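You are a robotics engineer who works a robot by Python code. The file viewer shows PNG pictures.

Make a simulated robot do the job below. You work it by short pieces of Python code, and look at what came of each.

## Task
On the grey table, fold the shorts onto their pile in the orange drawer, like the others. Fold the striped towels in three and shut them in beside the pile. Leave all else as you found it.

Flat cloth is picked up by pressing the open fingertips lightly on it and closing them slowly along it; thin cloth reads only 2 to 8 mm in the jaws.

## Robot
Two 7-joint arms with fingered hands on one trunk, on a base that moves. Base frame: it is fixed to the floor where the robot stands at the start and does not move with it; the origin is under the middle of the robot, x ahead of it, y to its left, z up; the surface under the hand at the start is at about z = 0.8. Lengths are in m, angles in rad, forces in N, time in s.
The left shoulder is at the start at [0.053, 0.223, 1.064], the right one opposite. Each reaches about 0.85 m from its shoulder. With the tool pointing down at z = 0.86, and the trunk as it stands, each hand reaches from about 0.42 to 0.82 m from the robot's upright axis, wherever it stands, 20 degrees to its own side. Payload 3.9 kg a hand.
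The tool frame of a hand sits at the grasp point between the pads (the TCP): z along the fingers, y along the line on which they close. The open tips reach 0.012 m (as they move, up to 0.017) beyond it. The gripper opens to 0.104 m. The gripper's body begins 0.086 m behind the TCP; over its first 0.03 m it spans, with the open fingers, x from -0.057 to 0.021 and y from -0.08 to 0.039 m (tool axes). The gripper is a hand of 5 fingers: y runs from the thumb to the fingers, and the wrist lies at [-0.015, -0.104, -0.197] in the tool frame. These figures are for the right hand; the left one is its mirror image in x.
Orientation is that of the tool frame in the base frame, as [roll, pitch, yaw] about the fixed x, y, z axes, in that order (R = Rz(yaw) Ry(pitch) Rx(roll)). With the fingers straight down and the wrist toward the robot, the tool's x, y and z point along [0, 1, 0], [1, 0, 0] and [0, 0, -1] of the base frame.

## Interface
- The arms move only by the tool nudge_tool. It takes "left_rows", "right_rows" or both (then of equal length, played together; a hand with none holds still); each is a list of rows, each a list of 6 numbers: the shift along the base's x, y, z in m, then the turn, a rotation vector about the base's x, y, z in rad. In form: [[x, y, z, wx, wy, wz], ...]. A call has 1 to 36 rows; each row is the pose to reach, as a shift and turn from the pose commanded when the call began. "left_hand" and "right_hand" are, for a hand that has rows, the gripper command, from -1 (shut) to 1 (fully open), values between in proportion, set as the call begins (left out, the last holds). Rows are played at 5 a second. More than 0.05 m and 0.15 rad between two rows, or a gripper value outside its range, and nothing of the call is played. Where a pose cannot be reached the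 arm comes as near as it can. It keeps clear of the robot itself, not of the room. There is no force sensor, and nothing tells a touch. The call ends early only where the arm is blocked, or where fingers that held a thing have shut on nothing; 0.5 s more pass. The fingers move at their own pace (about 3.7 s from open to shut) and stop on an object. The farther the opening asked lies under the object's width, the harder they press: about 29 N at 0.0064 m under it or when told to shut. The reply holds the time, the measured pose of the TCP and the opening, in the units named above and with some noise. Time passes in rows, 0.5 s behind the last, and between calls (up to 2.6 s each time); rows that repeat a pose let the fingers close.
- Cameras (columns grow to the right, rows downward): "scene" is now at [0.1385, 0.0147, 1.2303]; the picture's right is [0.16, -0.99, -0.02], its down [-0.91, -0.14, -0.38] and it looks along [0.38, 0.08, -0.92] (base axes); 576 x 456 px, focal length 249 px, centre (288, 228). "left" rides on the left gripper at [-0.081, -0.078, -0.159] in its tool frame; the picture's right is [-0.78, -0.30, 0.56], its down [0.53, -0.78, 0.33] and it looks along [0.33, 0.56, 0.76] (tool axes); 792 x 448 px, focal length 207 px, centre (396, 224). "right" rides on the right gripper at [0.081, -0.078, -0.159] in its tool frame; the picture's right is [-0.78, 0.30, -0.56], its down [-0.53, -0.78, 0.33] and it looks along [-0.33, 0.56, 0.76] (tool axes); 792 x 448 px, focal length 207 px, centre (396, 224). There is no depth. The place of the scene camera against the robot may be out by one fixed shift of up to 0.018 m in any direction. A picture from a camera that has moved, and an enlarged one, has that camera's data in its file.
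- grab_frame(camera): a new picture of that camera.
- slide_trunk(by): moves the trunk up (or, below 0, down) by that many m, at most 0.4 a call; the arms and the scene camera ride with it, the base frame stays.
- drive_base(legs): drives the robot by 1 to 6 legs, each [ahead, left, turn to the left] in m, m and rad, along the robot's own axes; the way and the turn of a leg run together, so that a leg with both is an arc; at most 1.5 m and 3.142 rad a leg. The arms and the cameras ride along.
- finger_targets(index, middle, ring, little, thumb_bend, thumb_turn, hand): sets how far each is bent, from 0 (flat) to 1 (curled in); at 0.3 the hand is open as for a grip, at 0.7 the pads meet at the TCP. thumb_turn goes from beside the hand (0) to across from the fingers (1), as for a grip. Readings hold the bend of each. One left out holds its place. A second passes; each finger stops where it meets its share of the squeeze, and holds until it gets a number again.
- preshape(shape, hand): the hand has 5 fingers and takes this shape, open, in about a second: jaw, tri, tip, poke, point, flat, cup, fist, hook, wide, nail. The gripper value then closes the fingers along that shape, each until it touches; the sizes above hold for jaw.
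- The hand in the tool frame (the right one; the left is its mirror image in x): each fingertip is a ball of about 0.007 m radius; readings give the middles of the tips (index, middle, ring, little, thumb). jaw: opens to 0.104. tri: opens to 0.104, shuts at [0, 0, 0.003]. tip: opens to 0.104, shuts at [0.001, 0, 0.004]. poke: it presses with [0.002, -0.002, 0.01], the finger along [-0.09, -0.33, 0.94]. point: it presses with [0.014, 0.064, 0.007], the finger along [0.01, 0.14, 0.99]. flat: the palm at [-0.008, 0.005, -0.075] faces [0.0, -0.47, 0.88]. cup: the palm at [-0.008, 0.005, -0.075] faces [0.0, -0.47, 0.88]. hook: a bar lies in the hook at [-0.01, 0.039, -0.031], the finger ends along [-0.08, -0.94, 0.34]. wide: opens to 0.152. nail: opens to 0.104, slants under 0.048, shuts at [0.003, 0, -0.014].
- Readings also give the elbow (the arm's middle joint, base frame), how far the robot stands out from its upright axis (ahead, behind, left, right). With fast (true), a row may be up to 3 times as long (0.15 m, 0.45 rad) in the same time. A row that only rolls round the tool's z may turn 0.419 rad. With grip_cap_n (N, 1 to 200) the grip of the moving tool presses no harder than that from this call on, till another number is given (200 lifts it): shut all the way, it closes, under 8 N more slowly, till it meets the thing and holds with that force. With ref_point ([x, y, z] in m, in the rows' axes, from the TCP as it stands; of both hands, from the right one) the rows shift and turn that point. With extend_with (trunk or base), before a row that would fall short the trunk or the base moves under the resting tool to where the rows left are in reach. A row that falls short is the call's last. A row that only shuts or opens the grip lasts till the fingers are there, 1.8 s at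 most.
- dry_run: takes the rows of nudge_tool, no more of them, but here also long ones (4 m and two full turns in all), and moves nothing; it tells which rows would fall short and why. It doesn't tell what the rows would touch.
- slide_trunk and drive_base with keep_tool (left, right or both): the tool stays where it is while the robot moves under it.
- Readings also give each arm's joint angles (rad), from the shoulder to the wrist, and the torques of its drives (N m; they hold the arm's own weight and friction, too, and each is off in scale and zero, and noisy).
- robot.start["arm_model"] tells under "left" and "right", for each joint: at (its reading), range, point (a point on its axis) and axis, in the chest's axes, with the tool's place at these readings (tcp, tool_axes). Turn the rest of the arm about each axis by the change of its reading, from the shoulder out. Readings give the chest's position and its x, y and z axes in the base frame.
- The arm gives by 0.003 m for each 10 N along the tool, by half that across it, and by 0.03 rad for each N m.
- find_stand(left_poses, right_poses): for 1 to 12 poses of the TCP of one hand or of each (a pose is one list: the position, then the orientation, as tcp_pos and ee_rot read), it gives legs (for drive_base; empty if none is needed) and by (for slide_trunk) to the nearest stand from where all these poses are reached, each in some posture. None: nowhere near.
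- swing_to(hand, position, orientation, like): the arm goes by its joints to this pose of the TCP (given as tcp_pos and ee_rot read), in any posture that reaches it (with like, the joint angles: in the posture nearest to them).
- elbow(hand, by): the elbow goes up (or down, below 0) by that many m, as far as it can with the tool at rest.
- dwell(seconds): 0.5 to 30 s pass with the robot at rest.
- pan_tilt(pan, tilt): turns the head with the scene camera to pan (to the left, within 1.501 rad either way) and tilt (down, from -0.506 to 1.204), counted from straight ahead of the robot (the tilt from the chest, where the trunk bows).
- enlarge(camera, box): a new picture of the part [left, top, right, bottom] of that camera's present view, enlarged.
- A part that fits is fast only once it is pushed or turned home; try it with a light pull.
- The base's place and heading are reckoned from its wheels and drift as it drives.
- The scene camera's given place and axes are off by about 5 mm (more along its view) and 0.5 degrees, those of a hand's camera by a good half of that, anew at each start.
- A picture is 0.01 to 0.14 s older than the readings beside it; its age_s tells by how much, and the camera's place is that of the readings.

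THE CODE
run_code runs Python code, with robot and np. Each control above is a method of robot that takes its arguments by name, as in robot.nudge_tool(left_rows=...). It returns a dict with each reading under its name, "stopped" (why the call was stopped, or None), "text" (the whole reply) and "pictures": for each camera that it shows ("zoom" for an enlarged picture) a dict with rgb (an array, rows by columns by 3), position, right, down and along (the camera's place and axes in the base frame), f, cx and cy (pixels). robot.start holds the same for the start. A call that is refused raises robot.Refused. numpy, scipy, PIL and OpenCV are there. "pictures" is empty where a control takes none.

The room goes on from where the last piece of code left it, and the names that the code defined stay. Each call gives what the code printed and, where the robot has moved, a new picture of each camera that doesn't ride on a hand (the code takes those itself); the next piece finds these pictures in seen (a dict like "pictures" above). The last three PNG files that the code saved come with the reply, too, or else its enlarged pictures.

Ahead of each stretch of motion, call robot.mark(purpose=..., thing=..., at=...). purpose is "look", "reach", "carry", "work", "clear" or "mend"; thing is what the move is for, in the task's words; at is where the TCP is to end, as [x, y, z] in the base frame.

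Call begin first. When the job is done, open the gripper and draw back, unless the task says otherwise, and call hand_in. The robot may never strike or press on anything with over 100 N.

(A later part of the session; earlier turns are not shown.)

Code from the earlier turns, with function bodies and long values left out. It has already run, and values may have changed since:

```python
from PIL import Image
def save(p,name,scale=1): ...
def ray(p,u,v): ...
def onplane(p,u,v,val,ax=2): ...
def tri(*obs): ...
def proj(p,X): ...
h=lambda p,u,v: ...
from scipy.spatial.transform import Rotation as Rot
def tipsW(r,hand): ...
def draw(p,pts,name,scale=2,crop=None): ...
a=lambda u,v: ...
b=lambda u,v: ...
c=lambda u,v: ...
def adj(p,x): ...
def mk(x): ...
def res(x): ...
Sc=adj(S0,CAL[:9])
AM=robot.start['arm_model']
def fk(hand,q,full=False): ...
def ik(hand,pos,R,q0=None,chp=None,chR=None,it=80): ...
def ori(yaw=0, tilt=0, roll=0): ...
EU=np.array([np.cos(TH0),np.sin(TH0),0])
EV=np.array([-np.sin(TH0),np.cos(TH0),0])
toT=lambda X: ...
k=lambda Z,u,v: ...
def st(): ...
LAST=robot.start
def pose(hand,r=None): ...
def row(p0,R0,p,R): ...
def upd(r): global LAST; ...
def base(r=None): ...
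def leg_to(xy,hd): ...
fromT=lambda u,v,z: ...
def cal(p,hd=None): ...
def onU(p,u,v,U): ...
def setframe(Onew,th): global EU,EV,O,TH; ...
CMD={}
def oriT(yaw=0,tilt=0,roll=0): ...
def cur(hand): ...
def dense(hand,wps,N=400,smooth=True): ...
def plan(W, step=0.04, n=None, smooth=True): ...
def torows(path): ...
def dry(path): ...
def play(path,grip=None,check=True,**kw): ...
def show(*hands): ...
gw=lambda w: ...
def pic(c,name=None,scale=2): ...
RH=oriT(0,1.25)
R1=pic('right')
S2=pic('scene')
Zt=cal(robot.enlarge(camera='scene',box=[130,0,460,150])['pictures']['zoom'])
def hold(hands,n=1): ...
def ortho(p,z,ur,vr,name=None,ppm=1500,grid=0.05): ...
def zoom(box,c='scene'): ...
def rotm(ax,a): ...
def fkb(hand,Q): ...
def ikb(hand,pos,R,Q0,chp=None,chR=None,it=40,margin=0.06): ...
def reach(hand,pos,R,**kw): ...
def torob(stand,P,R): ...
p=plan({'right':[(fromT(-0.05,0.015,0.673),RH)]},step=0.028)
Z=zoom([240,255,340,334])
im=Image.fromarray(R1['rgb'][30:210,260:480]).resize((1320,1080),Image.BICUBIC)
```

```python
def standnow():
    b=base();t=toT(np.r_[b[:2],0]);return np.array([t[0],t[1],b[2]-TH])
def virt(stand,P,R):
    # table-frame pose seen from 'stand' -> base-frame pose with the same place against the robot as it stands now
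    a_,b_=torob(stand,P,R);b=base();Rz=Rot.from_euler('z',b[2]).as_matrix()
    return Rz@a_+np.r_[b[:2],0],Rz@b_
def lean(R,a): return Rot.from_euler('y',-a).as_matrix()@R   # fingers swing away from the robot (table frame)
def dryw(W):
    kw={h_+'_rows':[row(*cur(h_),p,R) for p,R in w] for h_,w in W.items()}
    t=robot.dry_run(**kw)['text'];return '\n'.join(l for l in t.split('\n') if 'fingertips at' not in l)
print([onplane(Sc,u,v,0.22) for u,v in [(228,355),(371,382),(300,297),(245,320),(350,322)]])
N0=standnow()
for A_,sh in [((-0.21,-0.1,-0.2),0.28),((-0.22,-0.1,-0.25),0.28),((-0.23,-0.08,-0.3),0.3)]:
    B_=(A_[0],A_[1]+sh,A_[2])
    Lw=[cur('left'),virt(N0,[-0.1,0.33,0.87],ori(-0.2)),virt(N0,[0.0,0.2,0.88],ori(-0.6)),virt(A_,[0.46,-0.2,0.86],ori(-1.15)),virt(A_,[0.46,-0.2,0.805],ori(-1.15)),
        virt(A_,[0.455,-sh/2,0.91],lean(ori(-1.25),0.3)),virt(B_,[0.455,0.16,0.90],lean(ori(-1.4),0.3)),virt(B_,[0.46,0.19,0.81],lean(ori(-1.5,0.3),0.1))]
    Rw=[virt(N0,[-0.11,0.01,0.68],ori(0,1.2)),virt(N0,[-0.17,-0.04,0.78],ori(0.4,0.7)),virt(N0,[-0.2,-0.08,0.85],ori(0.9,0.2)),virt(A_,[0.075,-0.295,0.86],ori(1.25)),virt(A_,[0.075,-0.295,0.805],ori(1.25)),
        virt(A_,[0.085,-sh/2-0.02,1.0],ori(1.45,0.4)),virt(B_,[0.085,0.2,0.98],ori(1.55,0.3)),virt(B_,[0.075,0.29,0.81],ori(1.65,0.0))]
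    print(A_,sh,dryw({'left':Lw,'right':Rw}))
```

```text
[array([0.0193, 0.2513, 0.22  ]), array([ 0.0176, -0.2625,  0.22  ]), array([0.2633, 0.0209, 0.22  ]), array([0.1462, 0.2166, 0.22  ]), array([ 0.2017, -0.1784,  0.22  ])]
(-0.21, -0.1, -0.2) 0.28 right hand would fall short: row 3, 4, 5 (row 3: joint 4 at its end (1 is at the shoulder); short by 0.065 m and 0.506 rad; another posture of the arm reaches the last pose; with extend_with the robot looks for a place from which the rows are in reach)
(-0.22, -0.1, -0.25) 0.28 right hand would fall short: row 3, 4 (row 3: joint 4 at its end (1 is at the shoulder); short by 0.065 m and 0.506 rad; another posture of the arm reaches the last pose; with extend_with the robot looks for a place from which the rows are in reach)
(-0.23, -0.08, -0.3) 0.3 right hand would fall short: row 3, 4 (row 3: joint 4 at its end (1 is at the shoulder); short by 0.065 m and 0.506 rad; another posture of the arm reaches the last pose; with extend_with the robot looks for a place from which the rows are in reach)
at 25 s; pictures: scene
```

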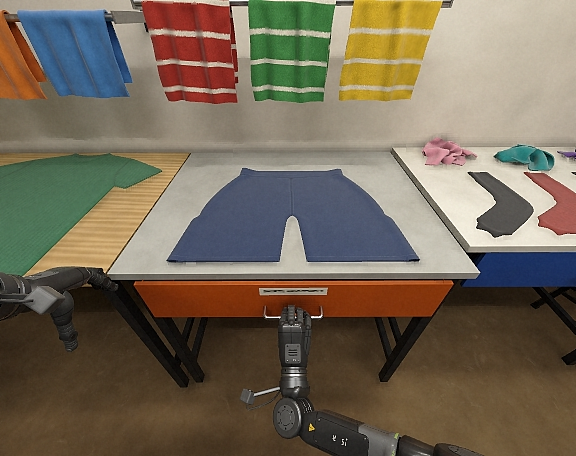

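```python
for q4 in (2.513,2.4,2.3,0.6,0.3,0.035):
    q=np.array(AM['right']['at']);q[3]=q4;x,R_,P,A=fk('right',q,True);print(q4,np.linalg.norm(P[5]-P[1]),np.linalg.norm(P[6]-P[1]))
def trial(A_,sh,yr0=1.25,yl0=-1.15,ug=0.46,verbose=True):
    B_=(A_[0],A_[1]+sh,A_[2])
    Lw=[cur('left'),virt(N0,[-0.1,0.33,0.87],ori(-0.2)),virt(N0,[0.0,0.2,0.88],ori(-0.6)),virt(A_,[ug,-0.2,0.86],ori(yl0)),virt(A_,[ug,-0.2,0.805],ori(yl0)),
        virt(A_,[ug-0.005,-sh/2,0.90],lean(ori(-1.25),0.3)),virt(B_,[ug-0.005,0.17,0.89],lean(ori(-1.4),0.3)),virt(B_,[ug,0.19,0.81],lean(ori(-1.5,0.3),0.1))]
    Rw=[virt(N0,[-0.11,0.01,0.68],ori(0,1.2)),virt(N0,[-0.12,0.0,0.78],ori(0.1,0.5)),virt(N0,[-0.12,0.0,0.87],ori(0.7,0.0)),virt(A_,[0.075,-0.295,0.86],ori(yr0)),virt(A_,[0.075,-0.295,0.805],ori(yr0)),
        virt(A_,[0.085,-sh/2-0.02,0.99],ori(1.45,0.2)),virt(B_,[0.085,0.2,0.98],ori(1.55,0.2)),virt(B_,[0.075,0.29,0.81],ori(1.65,0.0))]
    print(A_,sh,dryw({'left':Lw,'right':Rw}))
for A_,sh in [((-0.22,-0.1,-0.25),0.28),((-0.22,-0.16,-0.25),0.32),((-0.23,-0.12,-0.35),0.32),((-0.25,-0.1,-0.45),0.34),((-0.22,-0.2,-0.1),0.34)]: trial(A_,sh)
```

```text
2.513 0.23400908861217032 0.27499950181666555
2.4 0.266582645174995 0.30631971027935023
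2.3 0.2947390738145695 0.33330125748350026
0.6 0.6137770287058001 0.6230596681993668
0.3 0.6289736467294725 0.631949966491854
0.035 0.6306705611927934 0.6280573307076637
(-0.22, -0.1, -0.25) 0.28 every row is in reach
(-0.22, -0.16, -0.25) 0.32 every row is in reach
(-0.23, -0.12, -0.35) 0.32 every row is in reach
(-0.25, -0.1, -0.45) 0.34 every row is in reach
(-0.22, -0.2, -0.1) 0.34 every row is in reach
at 25 s; pictures: scene
```

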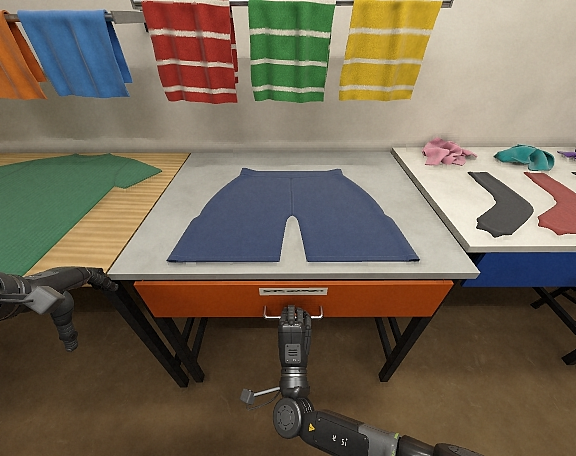

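```python
A_=(-0.23,-0.13,-0.28)
robot.mark(purpose="clear",thing="orange drawer handle",at=list(map(float,fromT(-0.11,0.015,0.69))))
play({'right':[(fromT(u,0.015,0.673),RH) for u in (-0.028,-0.031,-0.033,-0.034,-0.034,-0.034)]},{'right':gw(0.05)})
show('right')
Lw=[virt(N0,[-0.12,0.35,0.865],ori(-0.1)),virt(N0,[-0.07,0.3,0.87],ori(-0.3)),virt(N0,[0.0,0.22,0.875],ori(-0.55,0.1)),virt(A_,[0.43,-0.19,0.875],lean(ori(-1.15),0.2))]
Rw=[virt(N0,[-0.11,0.012,0.69],ori(0,1.2)),virt(N0,[-0.125,0.0,0.78],ori(0.1,0.5)),virt(N0,[-0.125,0.0,0.87],ori(0.7,0.0)),virt(A_,[0.075,-0.295,0.875],ori(1.25))]
path=plan({'left':Lw,'right':Rw});print(len(path['left']),dry(path))
```

```text
right T [-0.037   0.0154  0.6747] err [-0.0029  0.0009  0.0017] rot [-0.005 -0.003  0.001] w 0.0488 tq [9.68, -1.53, 3.3, 4.89, -0.97, -0.66, 0.05]
21 every row is in reach
at 27 s; pictures: scene
```

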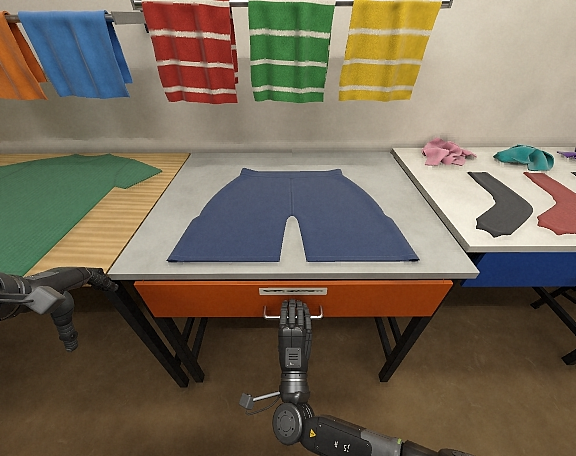

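```python
robot.mark(purpose="reach",thing="shorts",at=list(map(float,fromT(0.075,-0.295,0.805))))
play(path,{'left':gw(0.055),'right':gw(0.055)});show()
print(LAST['left_elbow'],LAST['right_elbow'],LAST['left_joint angles'],LAST['right_joint angles'])
Rr=pic('right','a.png');Lr=pic('left','b.png')
```

```text
left T [0.0939 0.1286 0.8765] err [-0.0004 -0.0009  0.0015] rot [ 0.005 -0.003  0.001] w 0.0538 tq [16.29, 1.53, 5.22, 4.81, -0.04, 0.72, 0.09]
right T [-0.2203 -0.0689  0.8768] err [-0.0019  0.0005  0.0018] rot [ 0.005 -0.001 -0.002] w 0.0546 tq [11.06, 2.49, 4.23, 1.43, 0.07, 0.72, 0.01]
[0.203, 0.616, 0.919] [0.017, -0.079, 0.868] [1.176, 0.384, -0.593, 1.426, 0.906, -1.377, -0.351] [0.913, 0.536, -0.567, 2.288, 1.422, -1.707, -0.188]
at 32 s; pictures: scene, a.png, b.png
```

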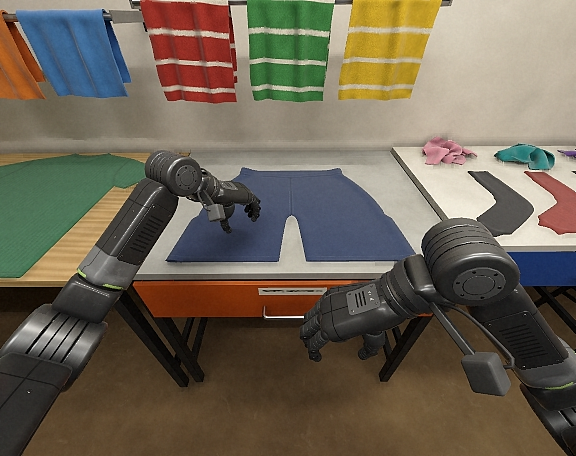

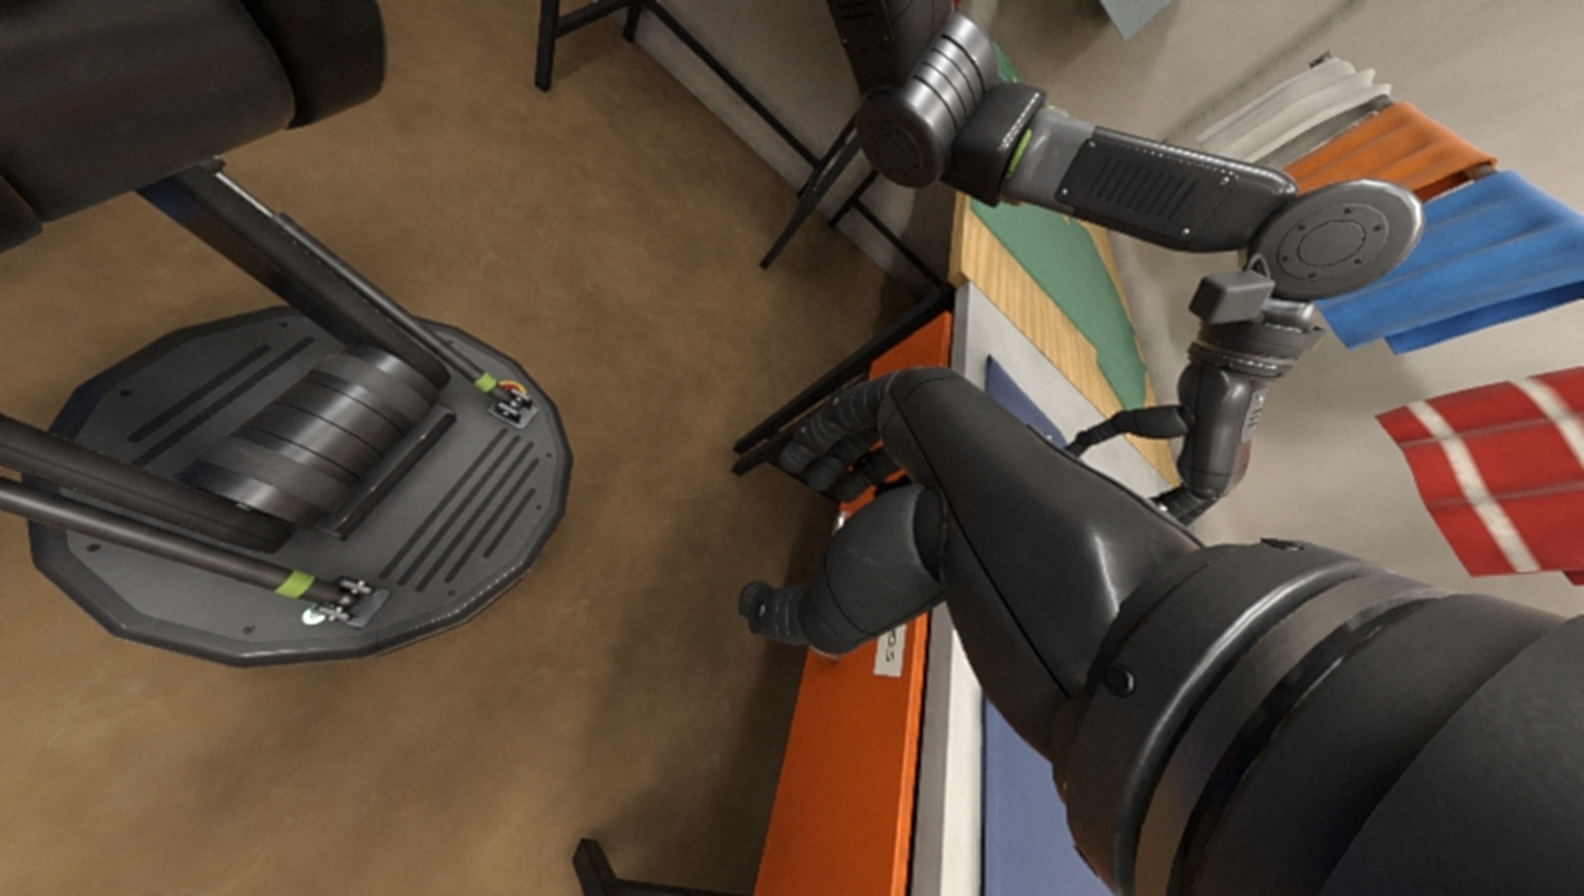

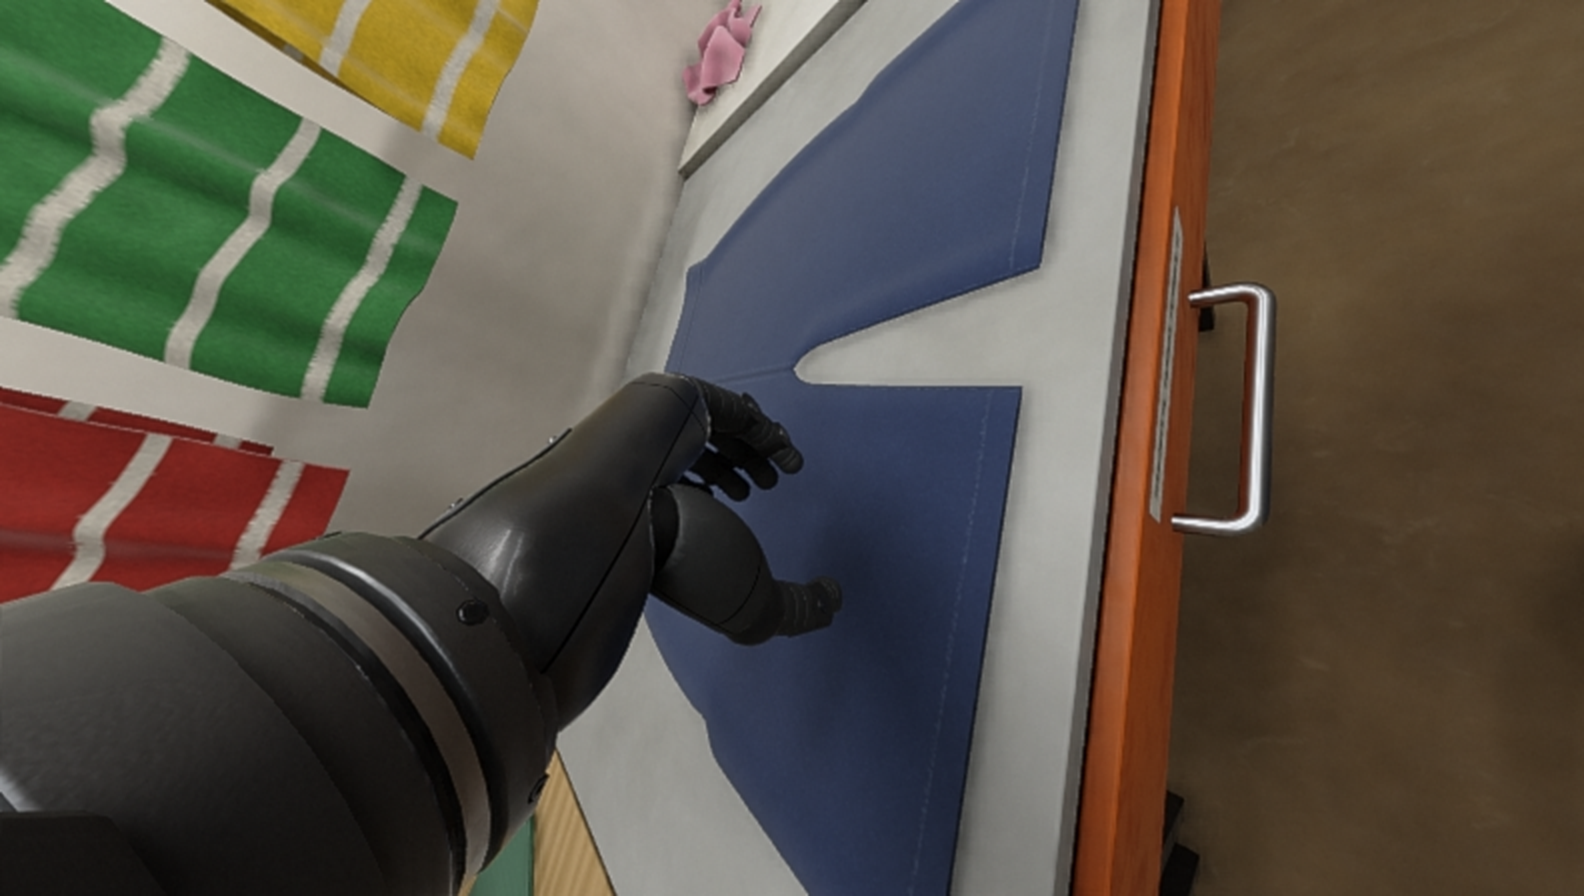

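```python
def torobot(X):
    b=base();return Rot.from_euler('z',-b[2]).as_matrix()@(np.array(X)-np.r_[b[:2],0])
print('cam',torobot(Rr['position']))
for uv in [(385,55),(370,95),(295,127),(210,160),(40,222)]:
    o,d=ray(Rr,uv[0]/2,uv[1]/2);o=torobot(o);d=torobot(d+np.r_[base()[:2],0])
    print(uv,[ (o+d*(y-o[1])/d[1]).round(3) for y in (0.0,0.06,0.1,0.14)])
upd(robot.elbow(hand='left',by=0.10));upd(robot.elbow(hand='right',by=0.10))
print(LAST['left_elbow'],LAST['right_elbow'],LAST['left_joint angles'],LAST['right_joint angles']);show()
```

```text
cam [ 0.2543 -0.1473  1.0343]
(385, 55) [array([0.13 , 0.   , 0.895]), array([0.079, 0.06 , 0.838]), array([0.045, 0.1  , 0.8  ]), array([0.011, 0.14 , 0.763])]
(370, 95) [array([0.121, 0.   , 0.874]), array([0.067, 0.06 , 0.809]), array([0.031, 0.1  , 0.766]), array([-0.005,  0.14 ,  0.722])]
(295, 127) [array([0.087, 0.   , 0.832]), array([0.018, 0.06 , 0.75 ]), array([-0.027,  0.1  ,  0.695]), array([-0.073,  0.14 ,  0.64 ])]
(210, 160) [array([0.036, 0.   , 0.772]), array([-0.054,  0.06 ,  0.665]), array([-0.113,  0.1  ,  0.593]), array([-0.172,  0.14 ,  0.522])]
(40, 222) [array([-0.133,  0.   ,  0.575]), array([-0.291,  0.06 ,  0.388]), array([-0.396,  0.1  ,  0.263]), array([-0.501,  0.14 ,  0.138])]
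[0.216, 0.677, 1.018] [0.013, -0.144, 0.962] [1.529, 0.621, -1.257, 1.426, 1.293, -1.002, -0.148] [1.234, 0.799, -0.972, 2.288, 1.562, -1.323, -0.159]
left T [0.0938 0.1286 0.8767] err [-0.0005 -0.0008  0.0017] rot [ 0.005 -0.004  0.001] w 0.0538 tq [16.14, 0.27, 7.3, 1.53, -0.2, 0.89, 0.02]
right T [-0.2203 -0.069   0.8768] err [-0.0019  0.0004  0.0018] rot [ 0.001 -0.002  0.   ] w 0.0546 tq [10.35, 3.4, 5.82, 0.04, 0.2, 0.78, 0.01]
at 35 s; pictures: scene
```

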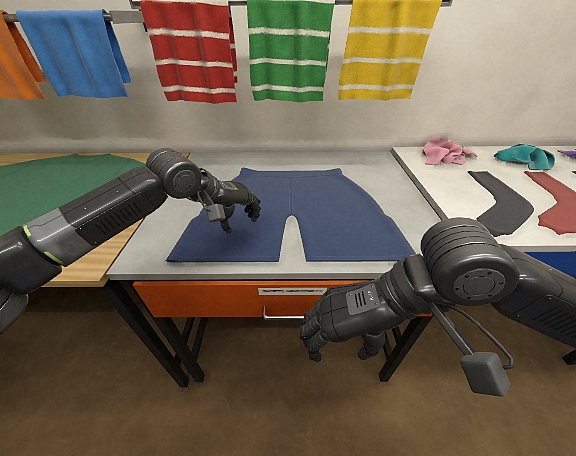

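```python
def drive(stand,**kw):
    lg=leg_to(fromT(stand[0],stand[1],0),TH+stand[2]);r=upd(robot.drive_base(legs=[lg],**kw));CMD.clear()
    for h_ in ('left','right'): CMD[h_]=pose(h_)
    print('leg',np.round(lg,3),'stand',standnow());return r
drive(A_)
upd(robot.pan_tilt(pan=0.2,tilt=0.85));show()
S5=pic('scene','s.png');R5=pic('right','a.png');L5=pic('left','b.png')
```

```text
leg [ 0.344 -0.089 -0.278] stand [-0.2295 -0.1347 -0.2835]
left T [ 0.4297 -0.1907  0.876 ] err [-0.0003  0.0004  0.0003] rot [ 0.001 -0.002 -0.001] w 0.0538 tq [16.7, 0.4, 7.48, 1.85, -0.18, 0.79, 0.06]
right T [ 0.0736 -0.2943  0.8765] err [-0.0005  0.0003  0.0004] rot [0. 0. 0.] w 0.0546 tq [10.81, 2.97, 5.81, 0.75, 0.15, 0.75, 0.03]
at 39 s; pictures: scene, s.png, a.png, b.png
```

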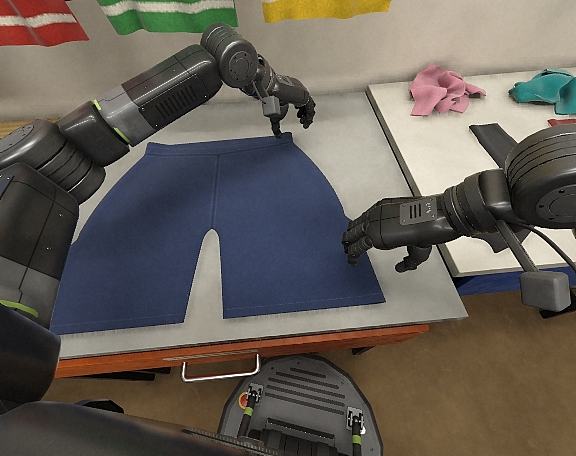

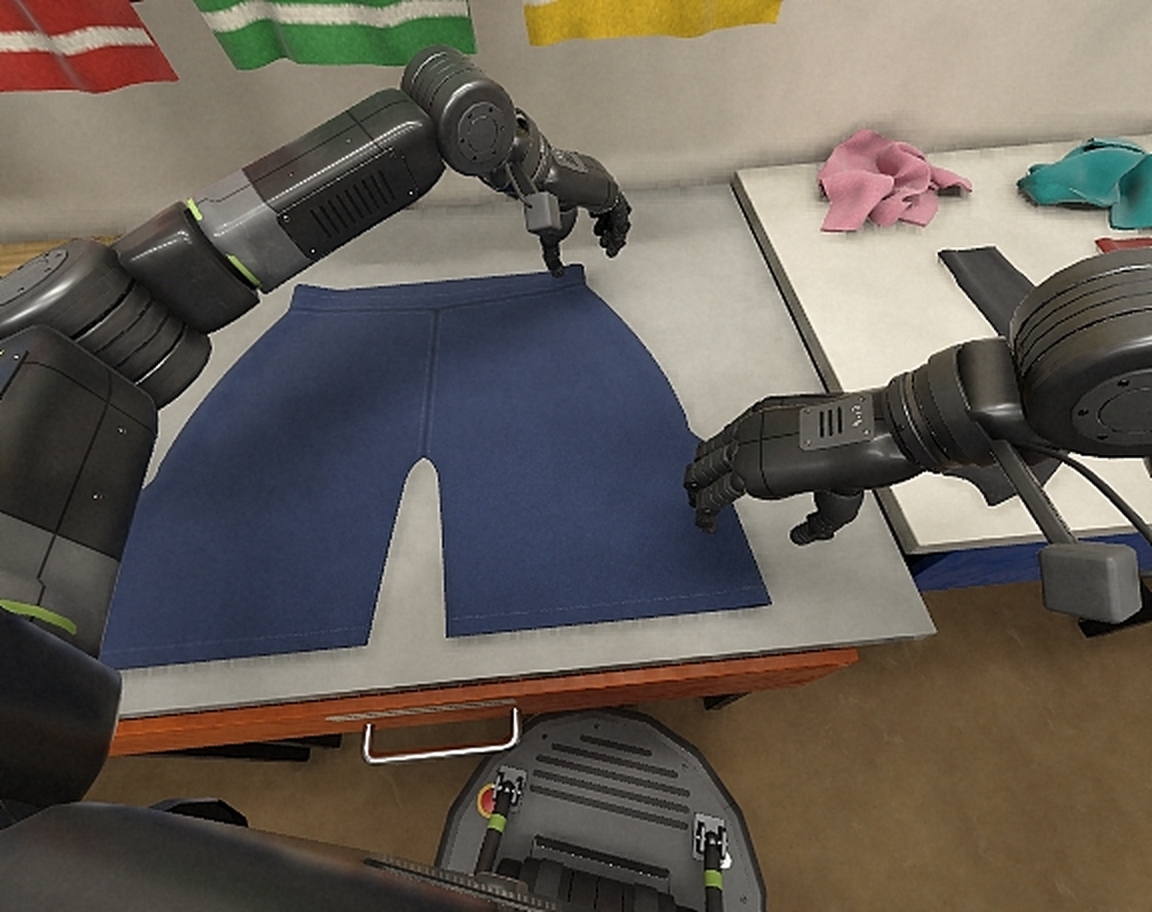

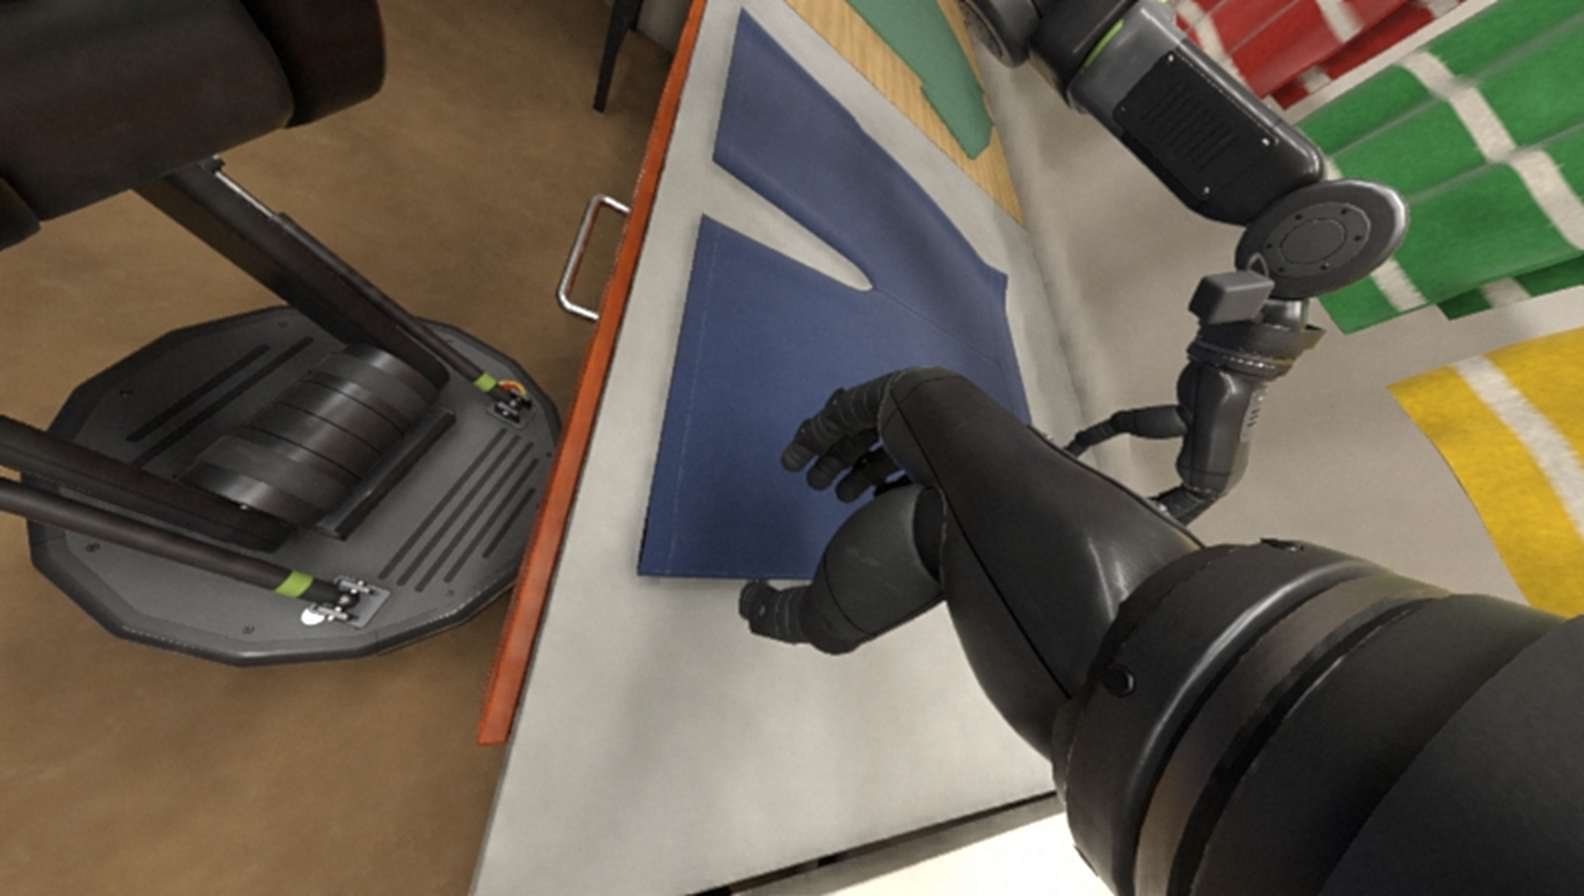

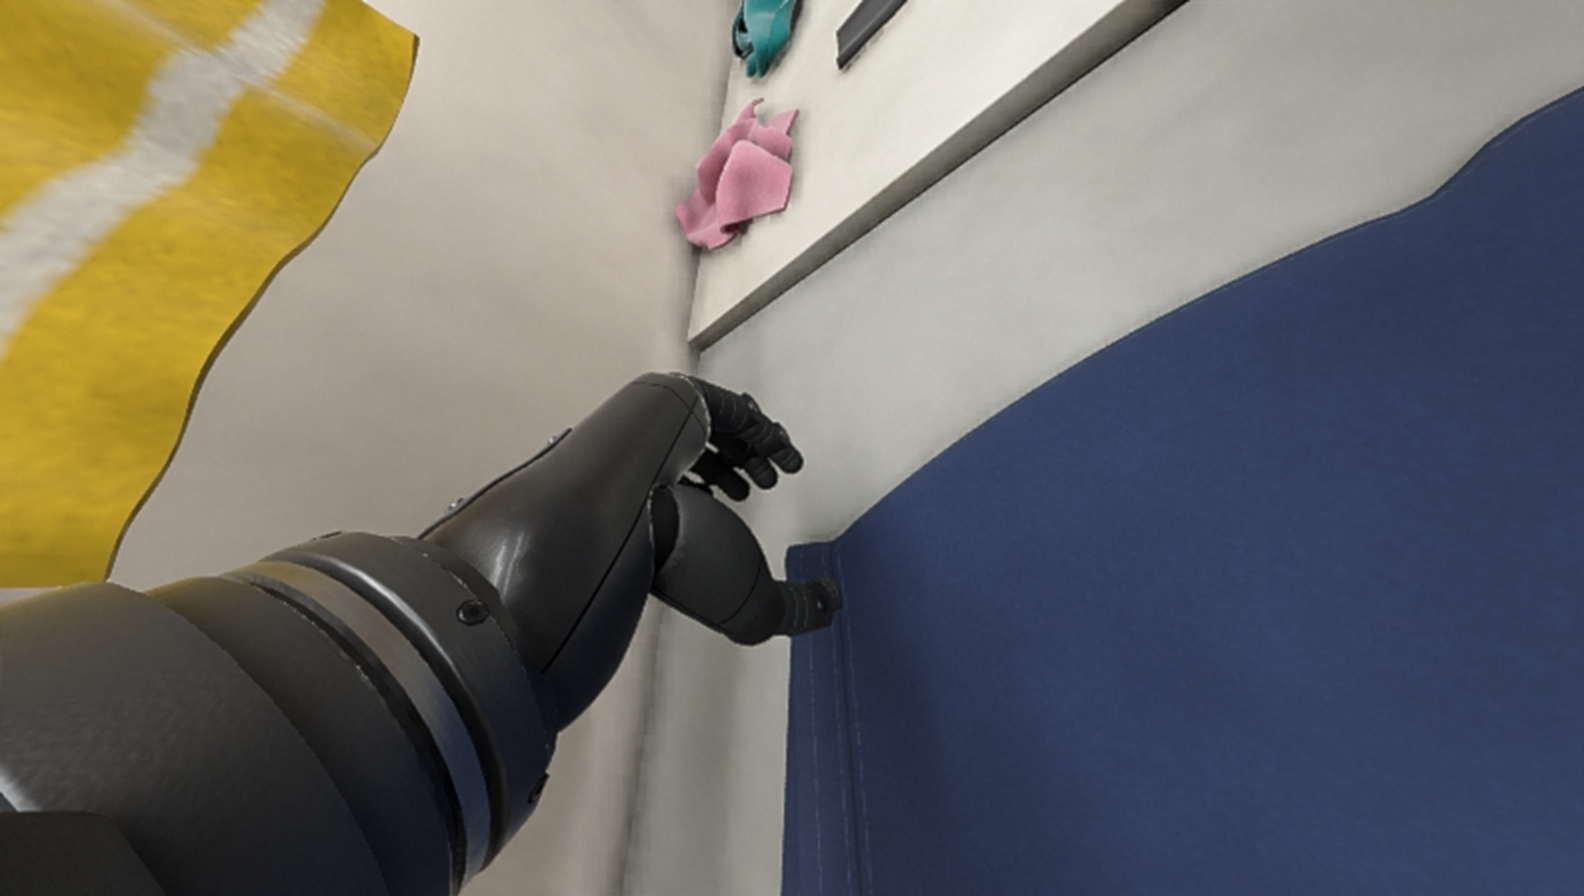

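```python
for n,obs in dict(hemR=[h(S5,771,603),h(R5,638,575)],inR=[h(S5,447,637),h(R5,703,213)],inL=[h(S5,367,645),h(R5,712,158)],crotch=[h(S5,424,457),h(R5,873,289)],waistR=[h(S5,582,264),h(L5,787,547)],waistR2=[h(S5,585,285),h(L5,834,541)],waistL=[h(S5,296,284),h(R5,1007,275)],tabBR=[h(S5,731,184),h(L5,700,351)],yBR=[h(S5,778,22),h(L5,418,37)],yBL=[h(S5,533,46),h(R5,1387,385)]).items():
    X,e=tri(*obs);print(n,toT(X),e)
for n,o in dict(FR=(935,632),F1=(600,672),F2=(125,718)).items(): print(n,toT(onplane(S5,o[0]/2,o[1]/2,0.797)))
for n,o in dict(F1=(475,894),F2=(600,380),F3=(708,2)).items(): print('R',n,toT(onplane(R5,o[0]/2,o[1]/2,0.797)))
ortho(S5,0.80,(-0.05,0.62),(-0.5,0.4),'a.png',1400)
```

```text
hemR [ 0.0316 -0.3136  0.8081] [0.001, 0.001]
inR [ 0.0309 -0.0337  0.8055] [0.0001, 0.0001]
inL [0.0298 0.0332 0.8081] [0.0005, 0.0005]
crotch [0.2205 0.0013 0.8034] [0.0006, 0.0006]
waistR [ 0.4976 -0.1924  0.8192] [0.0011, 0.0011]
waistR2 [ 0.4593 -0.1933  0.8157] [0.0004, 0.0004]
waistL [0.5063 0.19   0.8196] [0.0004, 0.0004]
tabBR [ 0.7064 -0.4556  0.7924] [0.0008, 0.0008]
yBR [ 0.4935 -0.3821  1.0653] [0.0006, 0.0006]
yBL [ 0.4879 -0.1529  1.0634] [0.0004, 0.0004]
FR [-0.0018 -0.4477  0.797 ]
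F1 [-0.0071 -0.1609  0.797 ]
F2 [-0.0064  0.2298  0.797 ]
R F1 [-0.0043 -0.4301  0.797 ]
R F2 [-0.0088 -0.2048  0.797 ]
R F3 [-0.0032  0.3017  0.797 ]
at 39 s; pictures: a.png
```

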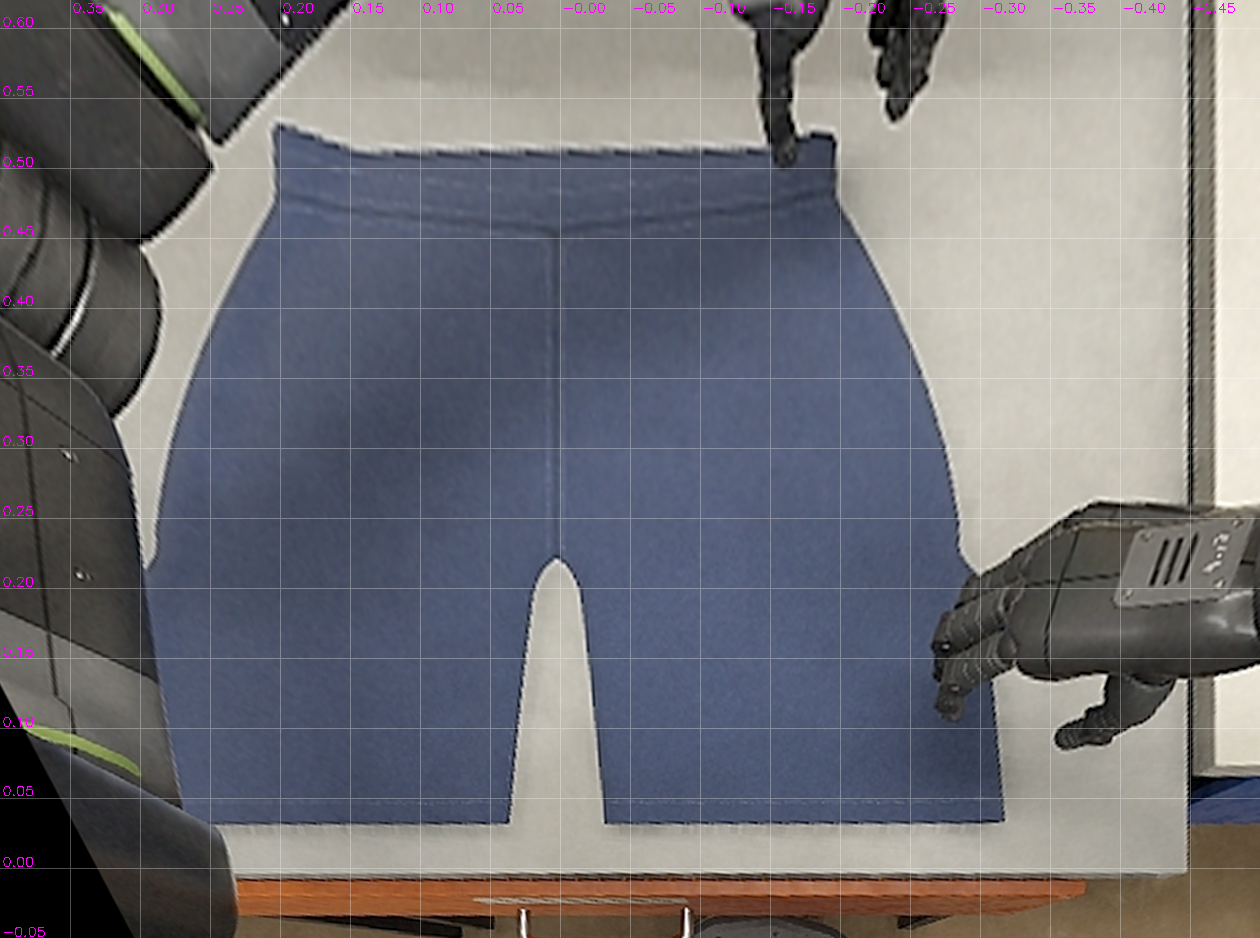

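```python
setframe(fromT(-0.007,0.001,0),TH)
def force(hand,r0,r1=None):
    r1=r1 or LAST
    x,R_,P,A=fk(hand,r1[hand+'_joint angles'],True);C=np.array(r1['chest axes']).T
    J=(np.cross(A,x-P)@C.T)
    dt=np.array(r1[hand+'_joint torques'])-np.array(r0[hand+'_joint torques'])
    w=1/np.array([0.6,0.6,0.35,0.35,0.12,0.12,0.08])
    F=-np.linalg.lstsq(J*w[:,None],dt*w,rcond=None)[0]
    return np.array([F@EU,F@EV,F[2]]).round(1)
def T(u,v,z,R): return (fromT(u,v,z),Rot.from_euler('z',TH).as_matrix()@R)
RL=ori(-1.35,0.02);RRr=ori(1.45,0.02)
path=plan({'left':[T(0.465,-0.18,0.845,RL),T(0.468,-0.18,0.818,RL)],'right':[T(0.066,-0.294,0.845,RRr),T(0.066,-0.294,0.818,RRr)]},step=0.02)
play(path);B0=LAST;show();print(LAST['left_elbow'],LAST['right_elbow'],LAST['left_fingertips'],LAST['right_fingertips'])
R6=pic('right','a.png');L6=pic('left','b.png')
```

```text
left T [ 0.4673 -0.18    0.8183] err [-0.0007  0.0001  0.0003] rot [-0.002 -0.002 -0.001] w 0.0538 tq [18.88, 0.81, 5.72, 2.97, 0.4, 0.55, 0.05]
right T [ 0.066  -0.2935  0.819 ] err [0.0001 0.0005 0.001 ] rot [ 0.002  0.004 -0.001] w 0.0546 tq [11.03, 3.11, 5.9, 1.21, 0.42, 0.58, 0.09]
[0.589, 0.311, 0.996] [0.15, -0.36, 0.932] [[-0.0063, 0.0341, 0.0032], [0.011, 0.0345, 0.0046], [0.0272, 0.0347, 0.0007], [0.0423, 0.0365, -0.0124], [0.0009, -0.0351, 0.0032]] [[0.0063, 0.0349, 0.0037], [-0.0111, 0.0346, 0.004], [-0.0264, 0.0351, -0.0001], [-0.0425, 0.0374, -0.0116], [0.0003, -0.0351, 0.0031]]
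at 41 s; pictures: scene, a.png, b.png
```

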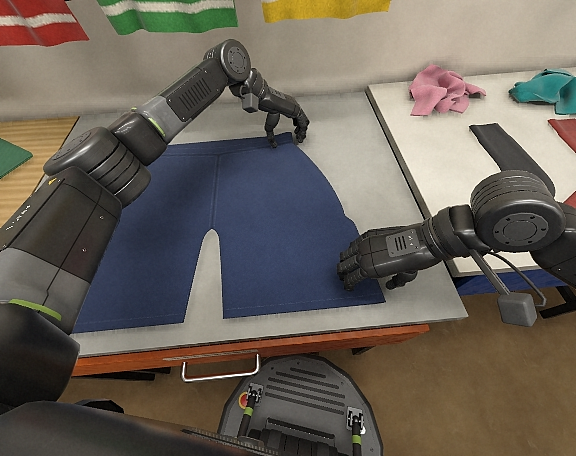

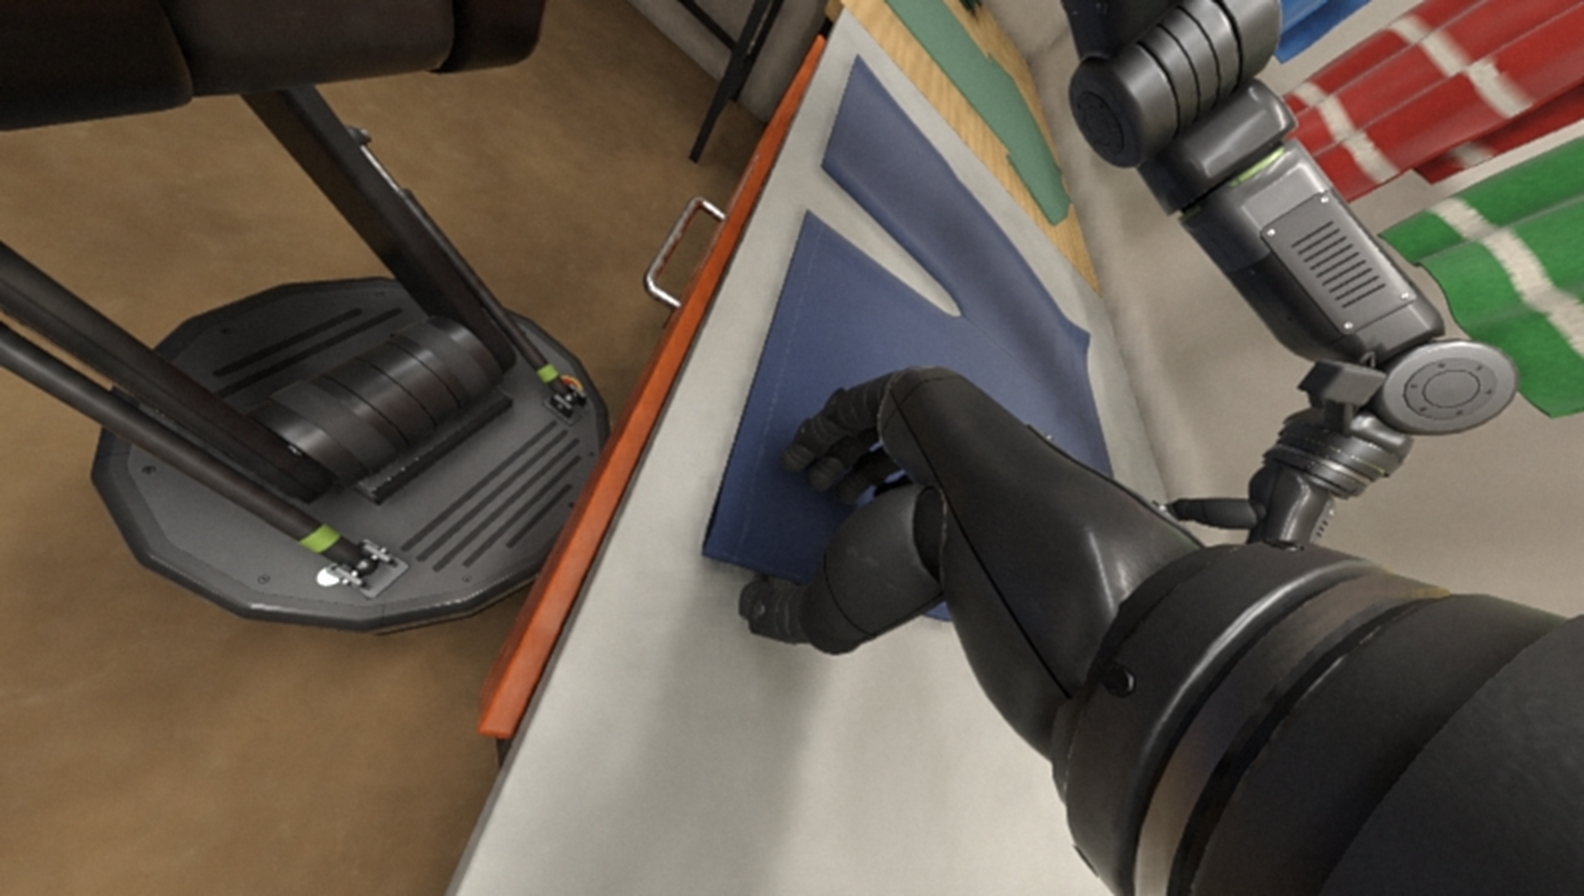

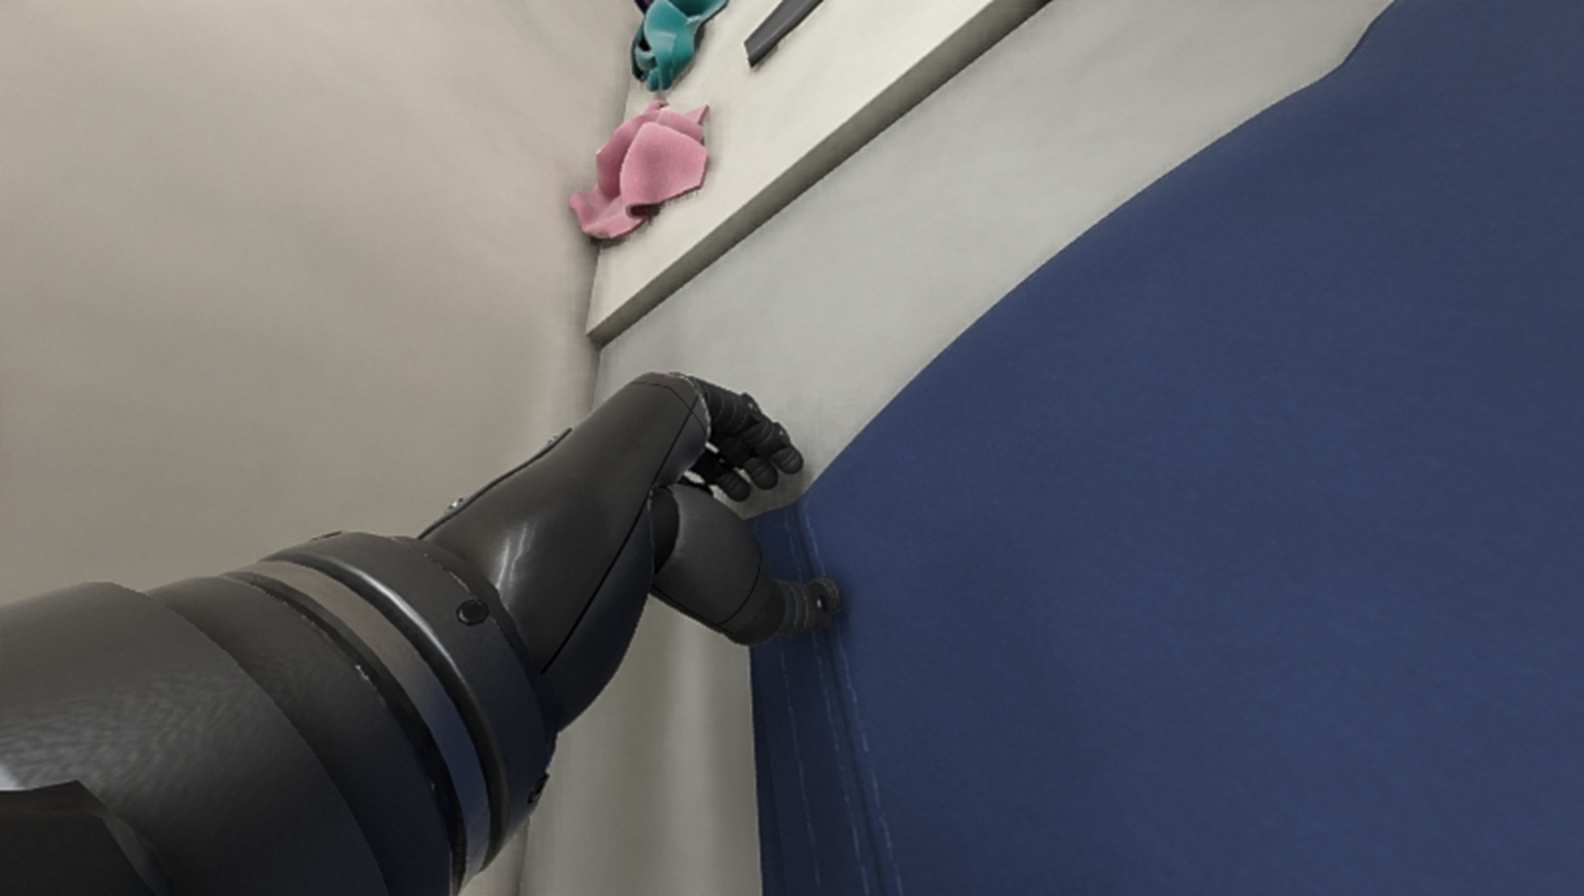

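```python
def dz(d,n=1):
    return play({h_:[(cur(h_)[0]+np.array([0,0,v*(i+1)/n]),cur(h_)[1]) for i in range(n)] for h_,v in d.items()},check=False)
def rep(B):
    for h_ in ('left','right'):
        p,R=pose(h_);print(h_,'z cmd %.4f err'%cur(h_)[0][2],(p-cur(h_)[0]).round(4),'F',force(h_,B),'tips z',(tipsW(LAST,h_)[:,2]-0.007).round(4),'w',LAST[h_+'_grip_width'])
dz({'left':-0.007,'right':-0.007},2);rep(B0)
```

```text
left z cmd 0.8110 err [-0.0006  0.      0.0028] F [-0.1 -0.1  4.1] tips z [0.8043 0.8029 0.8069 0.82   0.8029] w 0.0542
right z cmd 0.8110 err [-0.0001  0.0012  0.0017] F [ 0.1 -0.5  2.9] tips z [0.8028 0.8025 0.8065 0.8181 0.8018] w 0.055
at 42 s; pictures: scene
```

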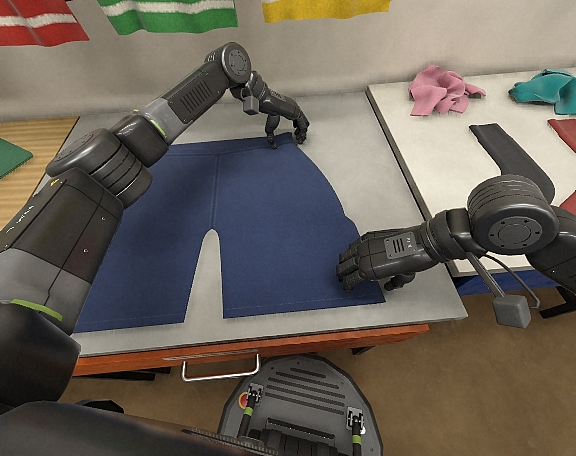

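```python
robot.mark(purpose="work",thing="shorts",at=list(map(float,fromT(0.066,-0.274,0.81))))
def pinch(shift,n=9,dzv=-0.001,extra=2):
    path={}
    for h_,s_ in shift.items():
        p,R=cur(h_);s_=s_[0]*EU+s_[1]*EV
        path[h_]=[(p+s_*min(1,(i+1)/n)+np.array([0,0,dzv]),R) for i in range(n+extra)]
    return play(path,{h_:-1 for h_ in shift},check=False)
pinch({'left':(-0.002,0.018),'right':(0.002,0.018)});rep(B0);print(LAST['left_fingertips'],LAST['right_fingertips'])
R6=pic('right','a.png');L6=pic('left','b.png')
```

```text
left z cmd 0.8100 err [-0.001  -0.0006  0.0039] F [-1.5  0.4  5.2] tips z [0.8024 0.8027 0.8062 0.8196 0.804 ] w 0.0
right z cmd 0.8100 err [0.0017 0.0009 0.0041] F [2.7 0.1 7.4] tips z [0.802  0.8027 0.8063 0.8187 0.8043] w 0.0
[[-0.0066, 0.0017, 0.0045], [0.0124, 0.0027, 0.0043], [0.0282, 0.0004, 0.0008], [0.0416, 0.0025, -0.0126], [-0.0012, -0.0125, 0.0026]] [[0.0077, 0.0066, 0.0053], [-0.0111, 0.0078, 0.0046], [-0.028, 0.0013, 0.0008], [-0.0431, 0.0021, -0.0116], [0.0006, -0.0066, 0.0026]]
at 45 s; pictures: scene, a.png, b.png
```

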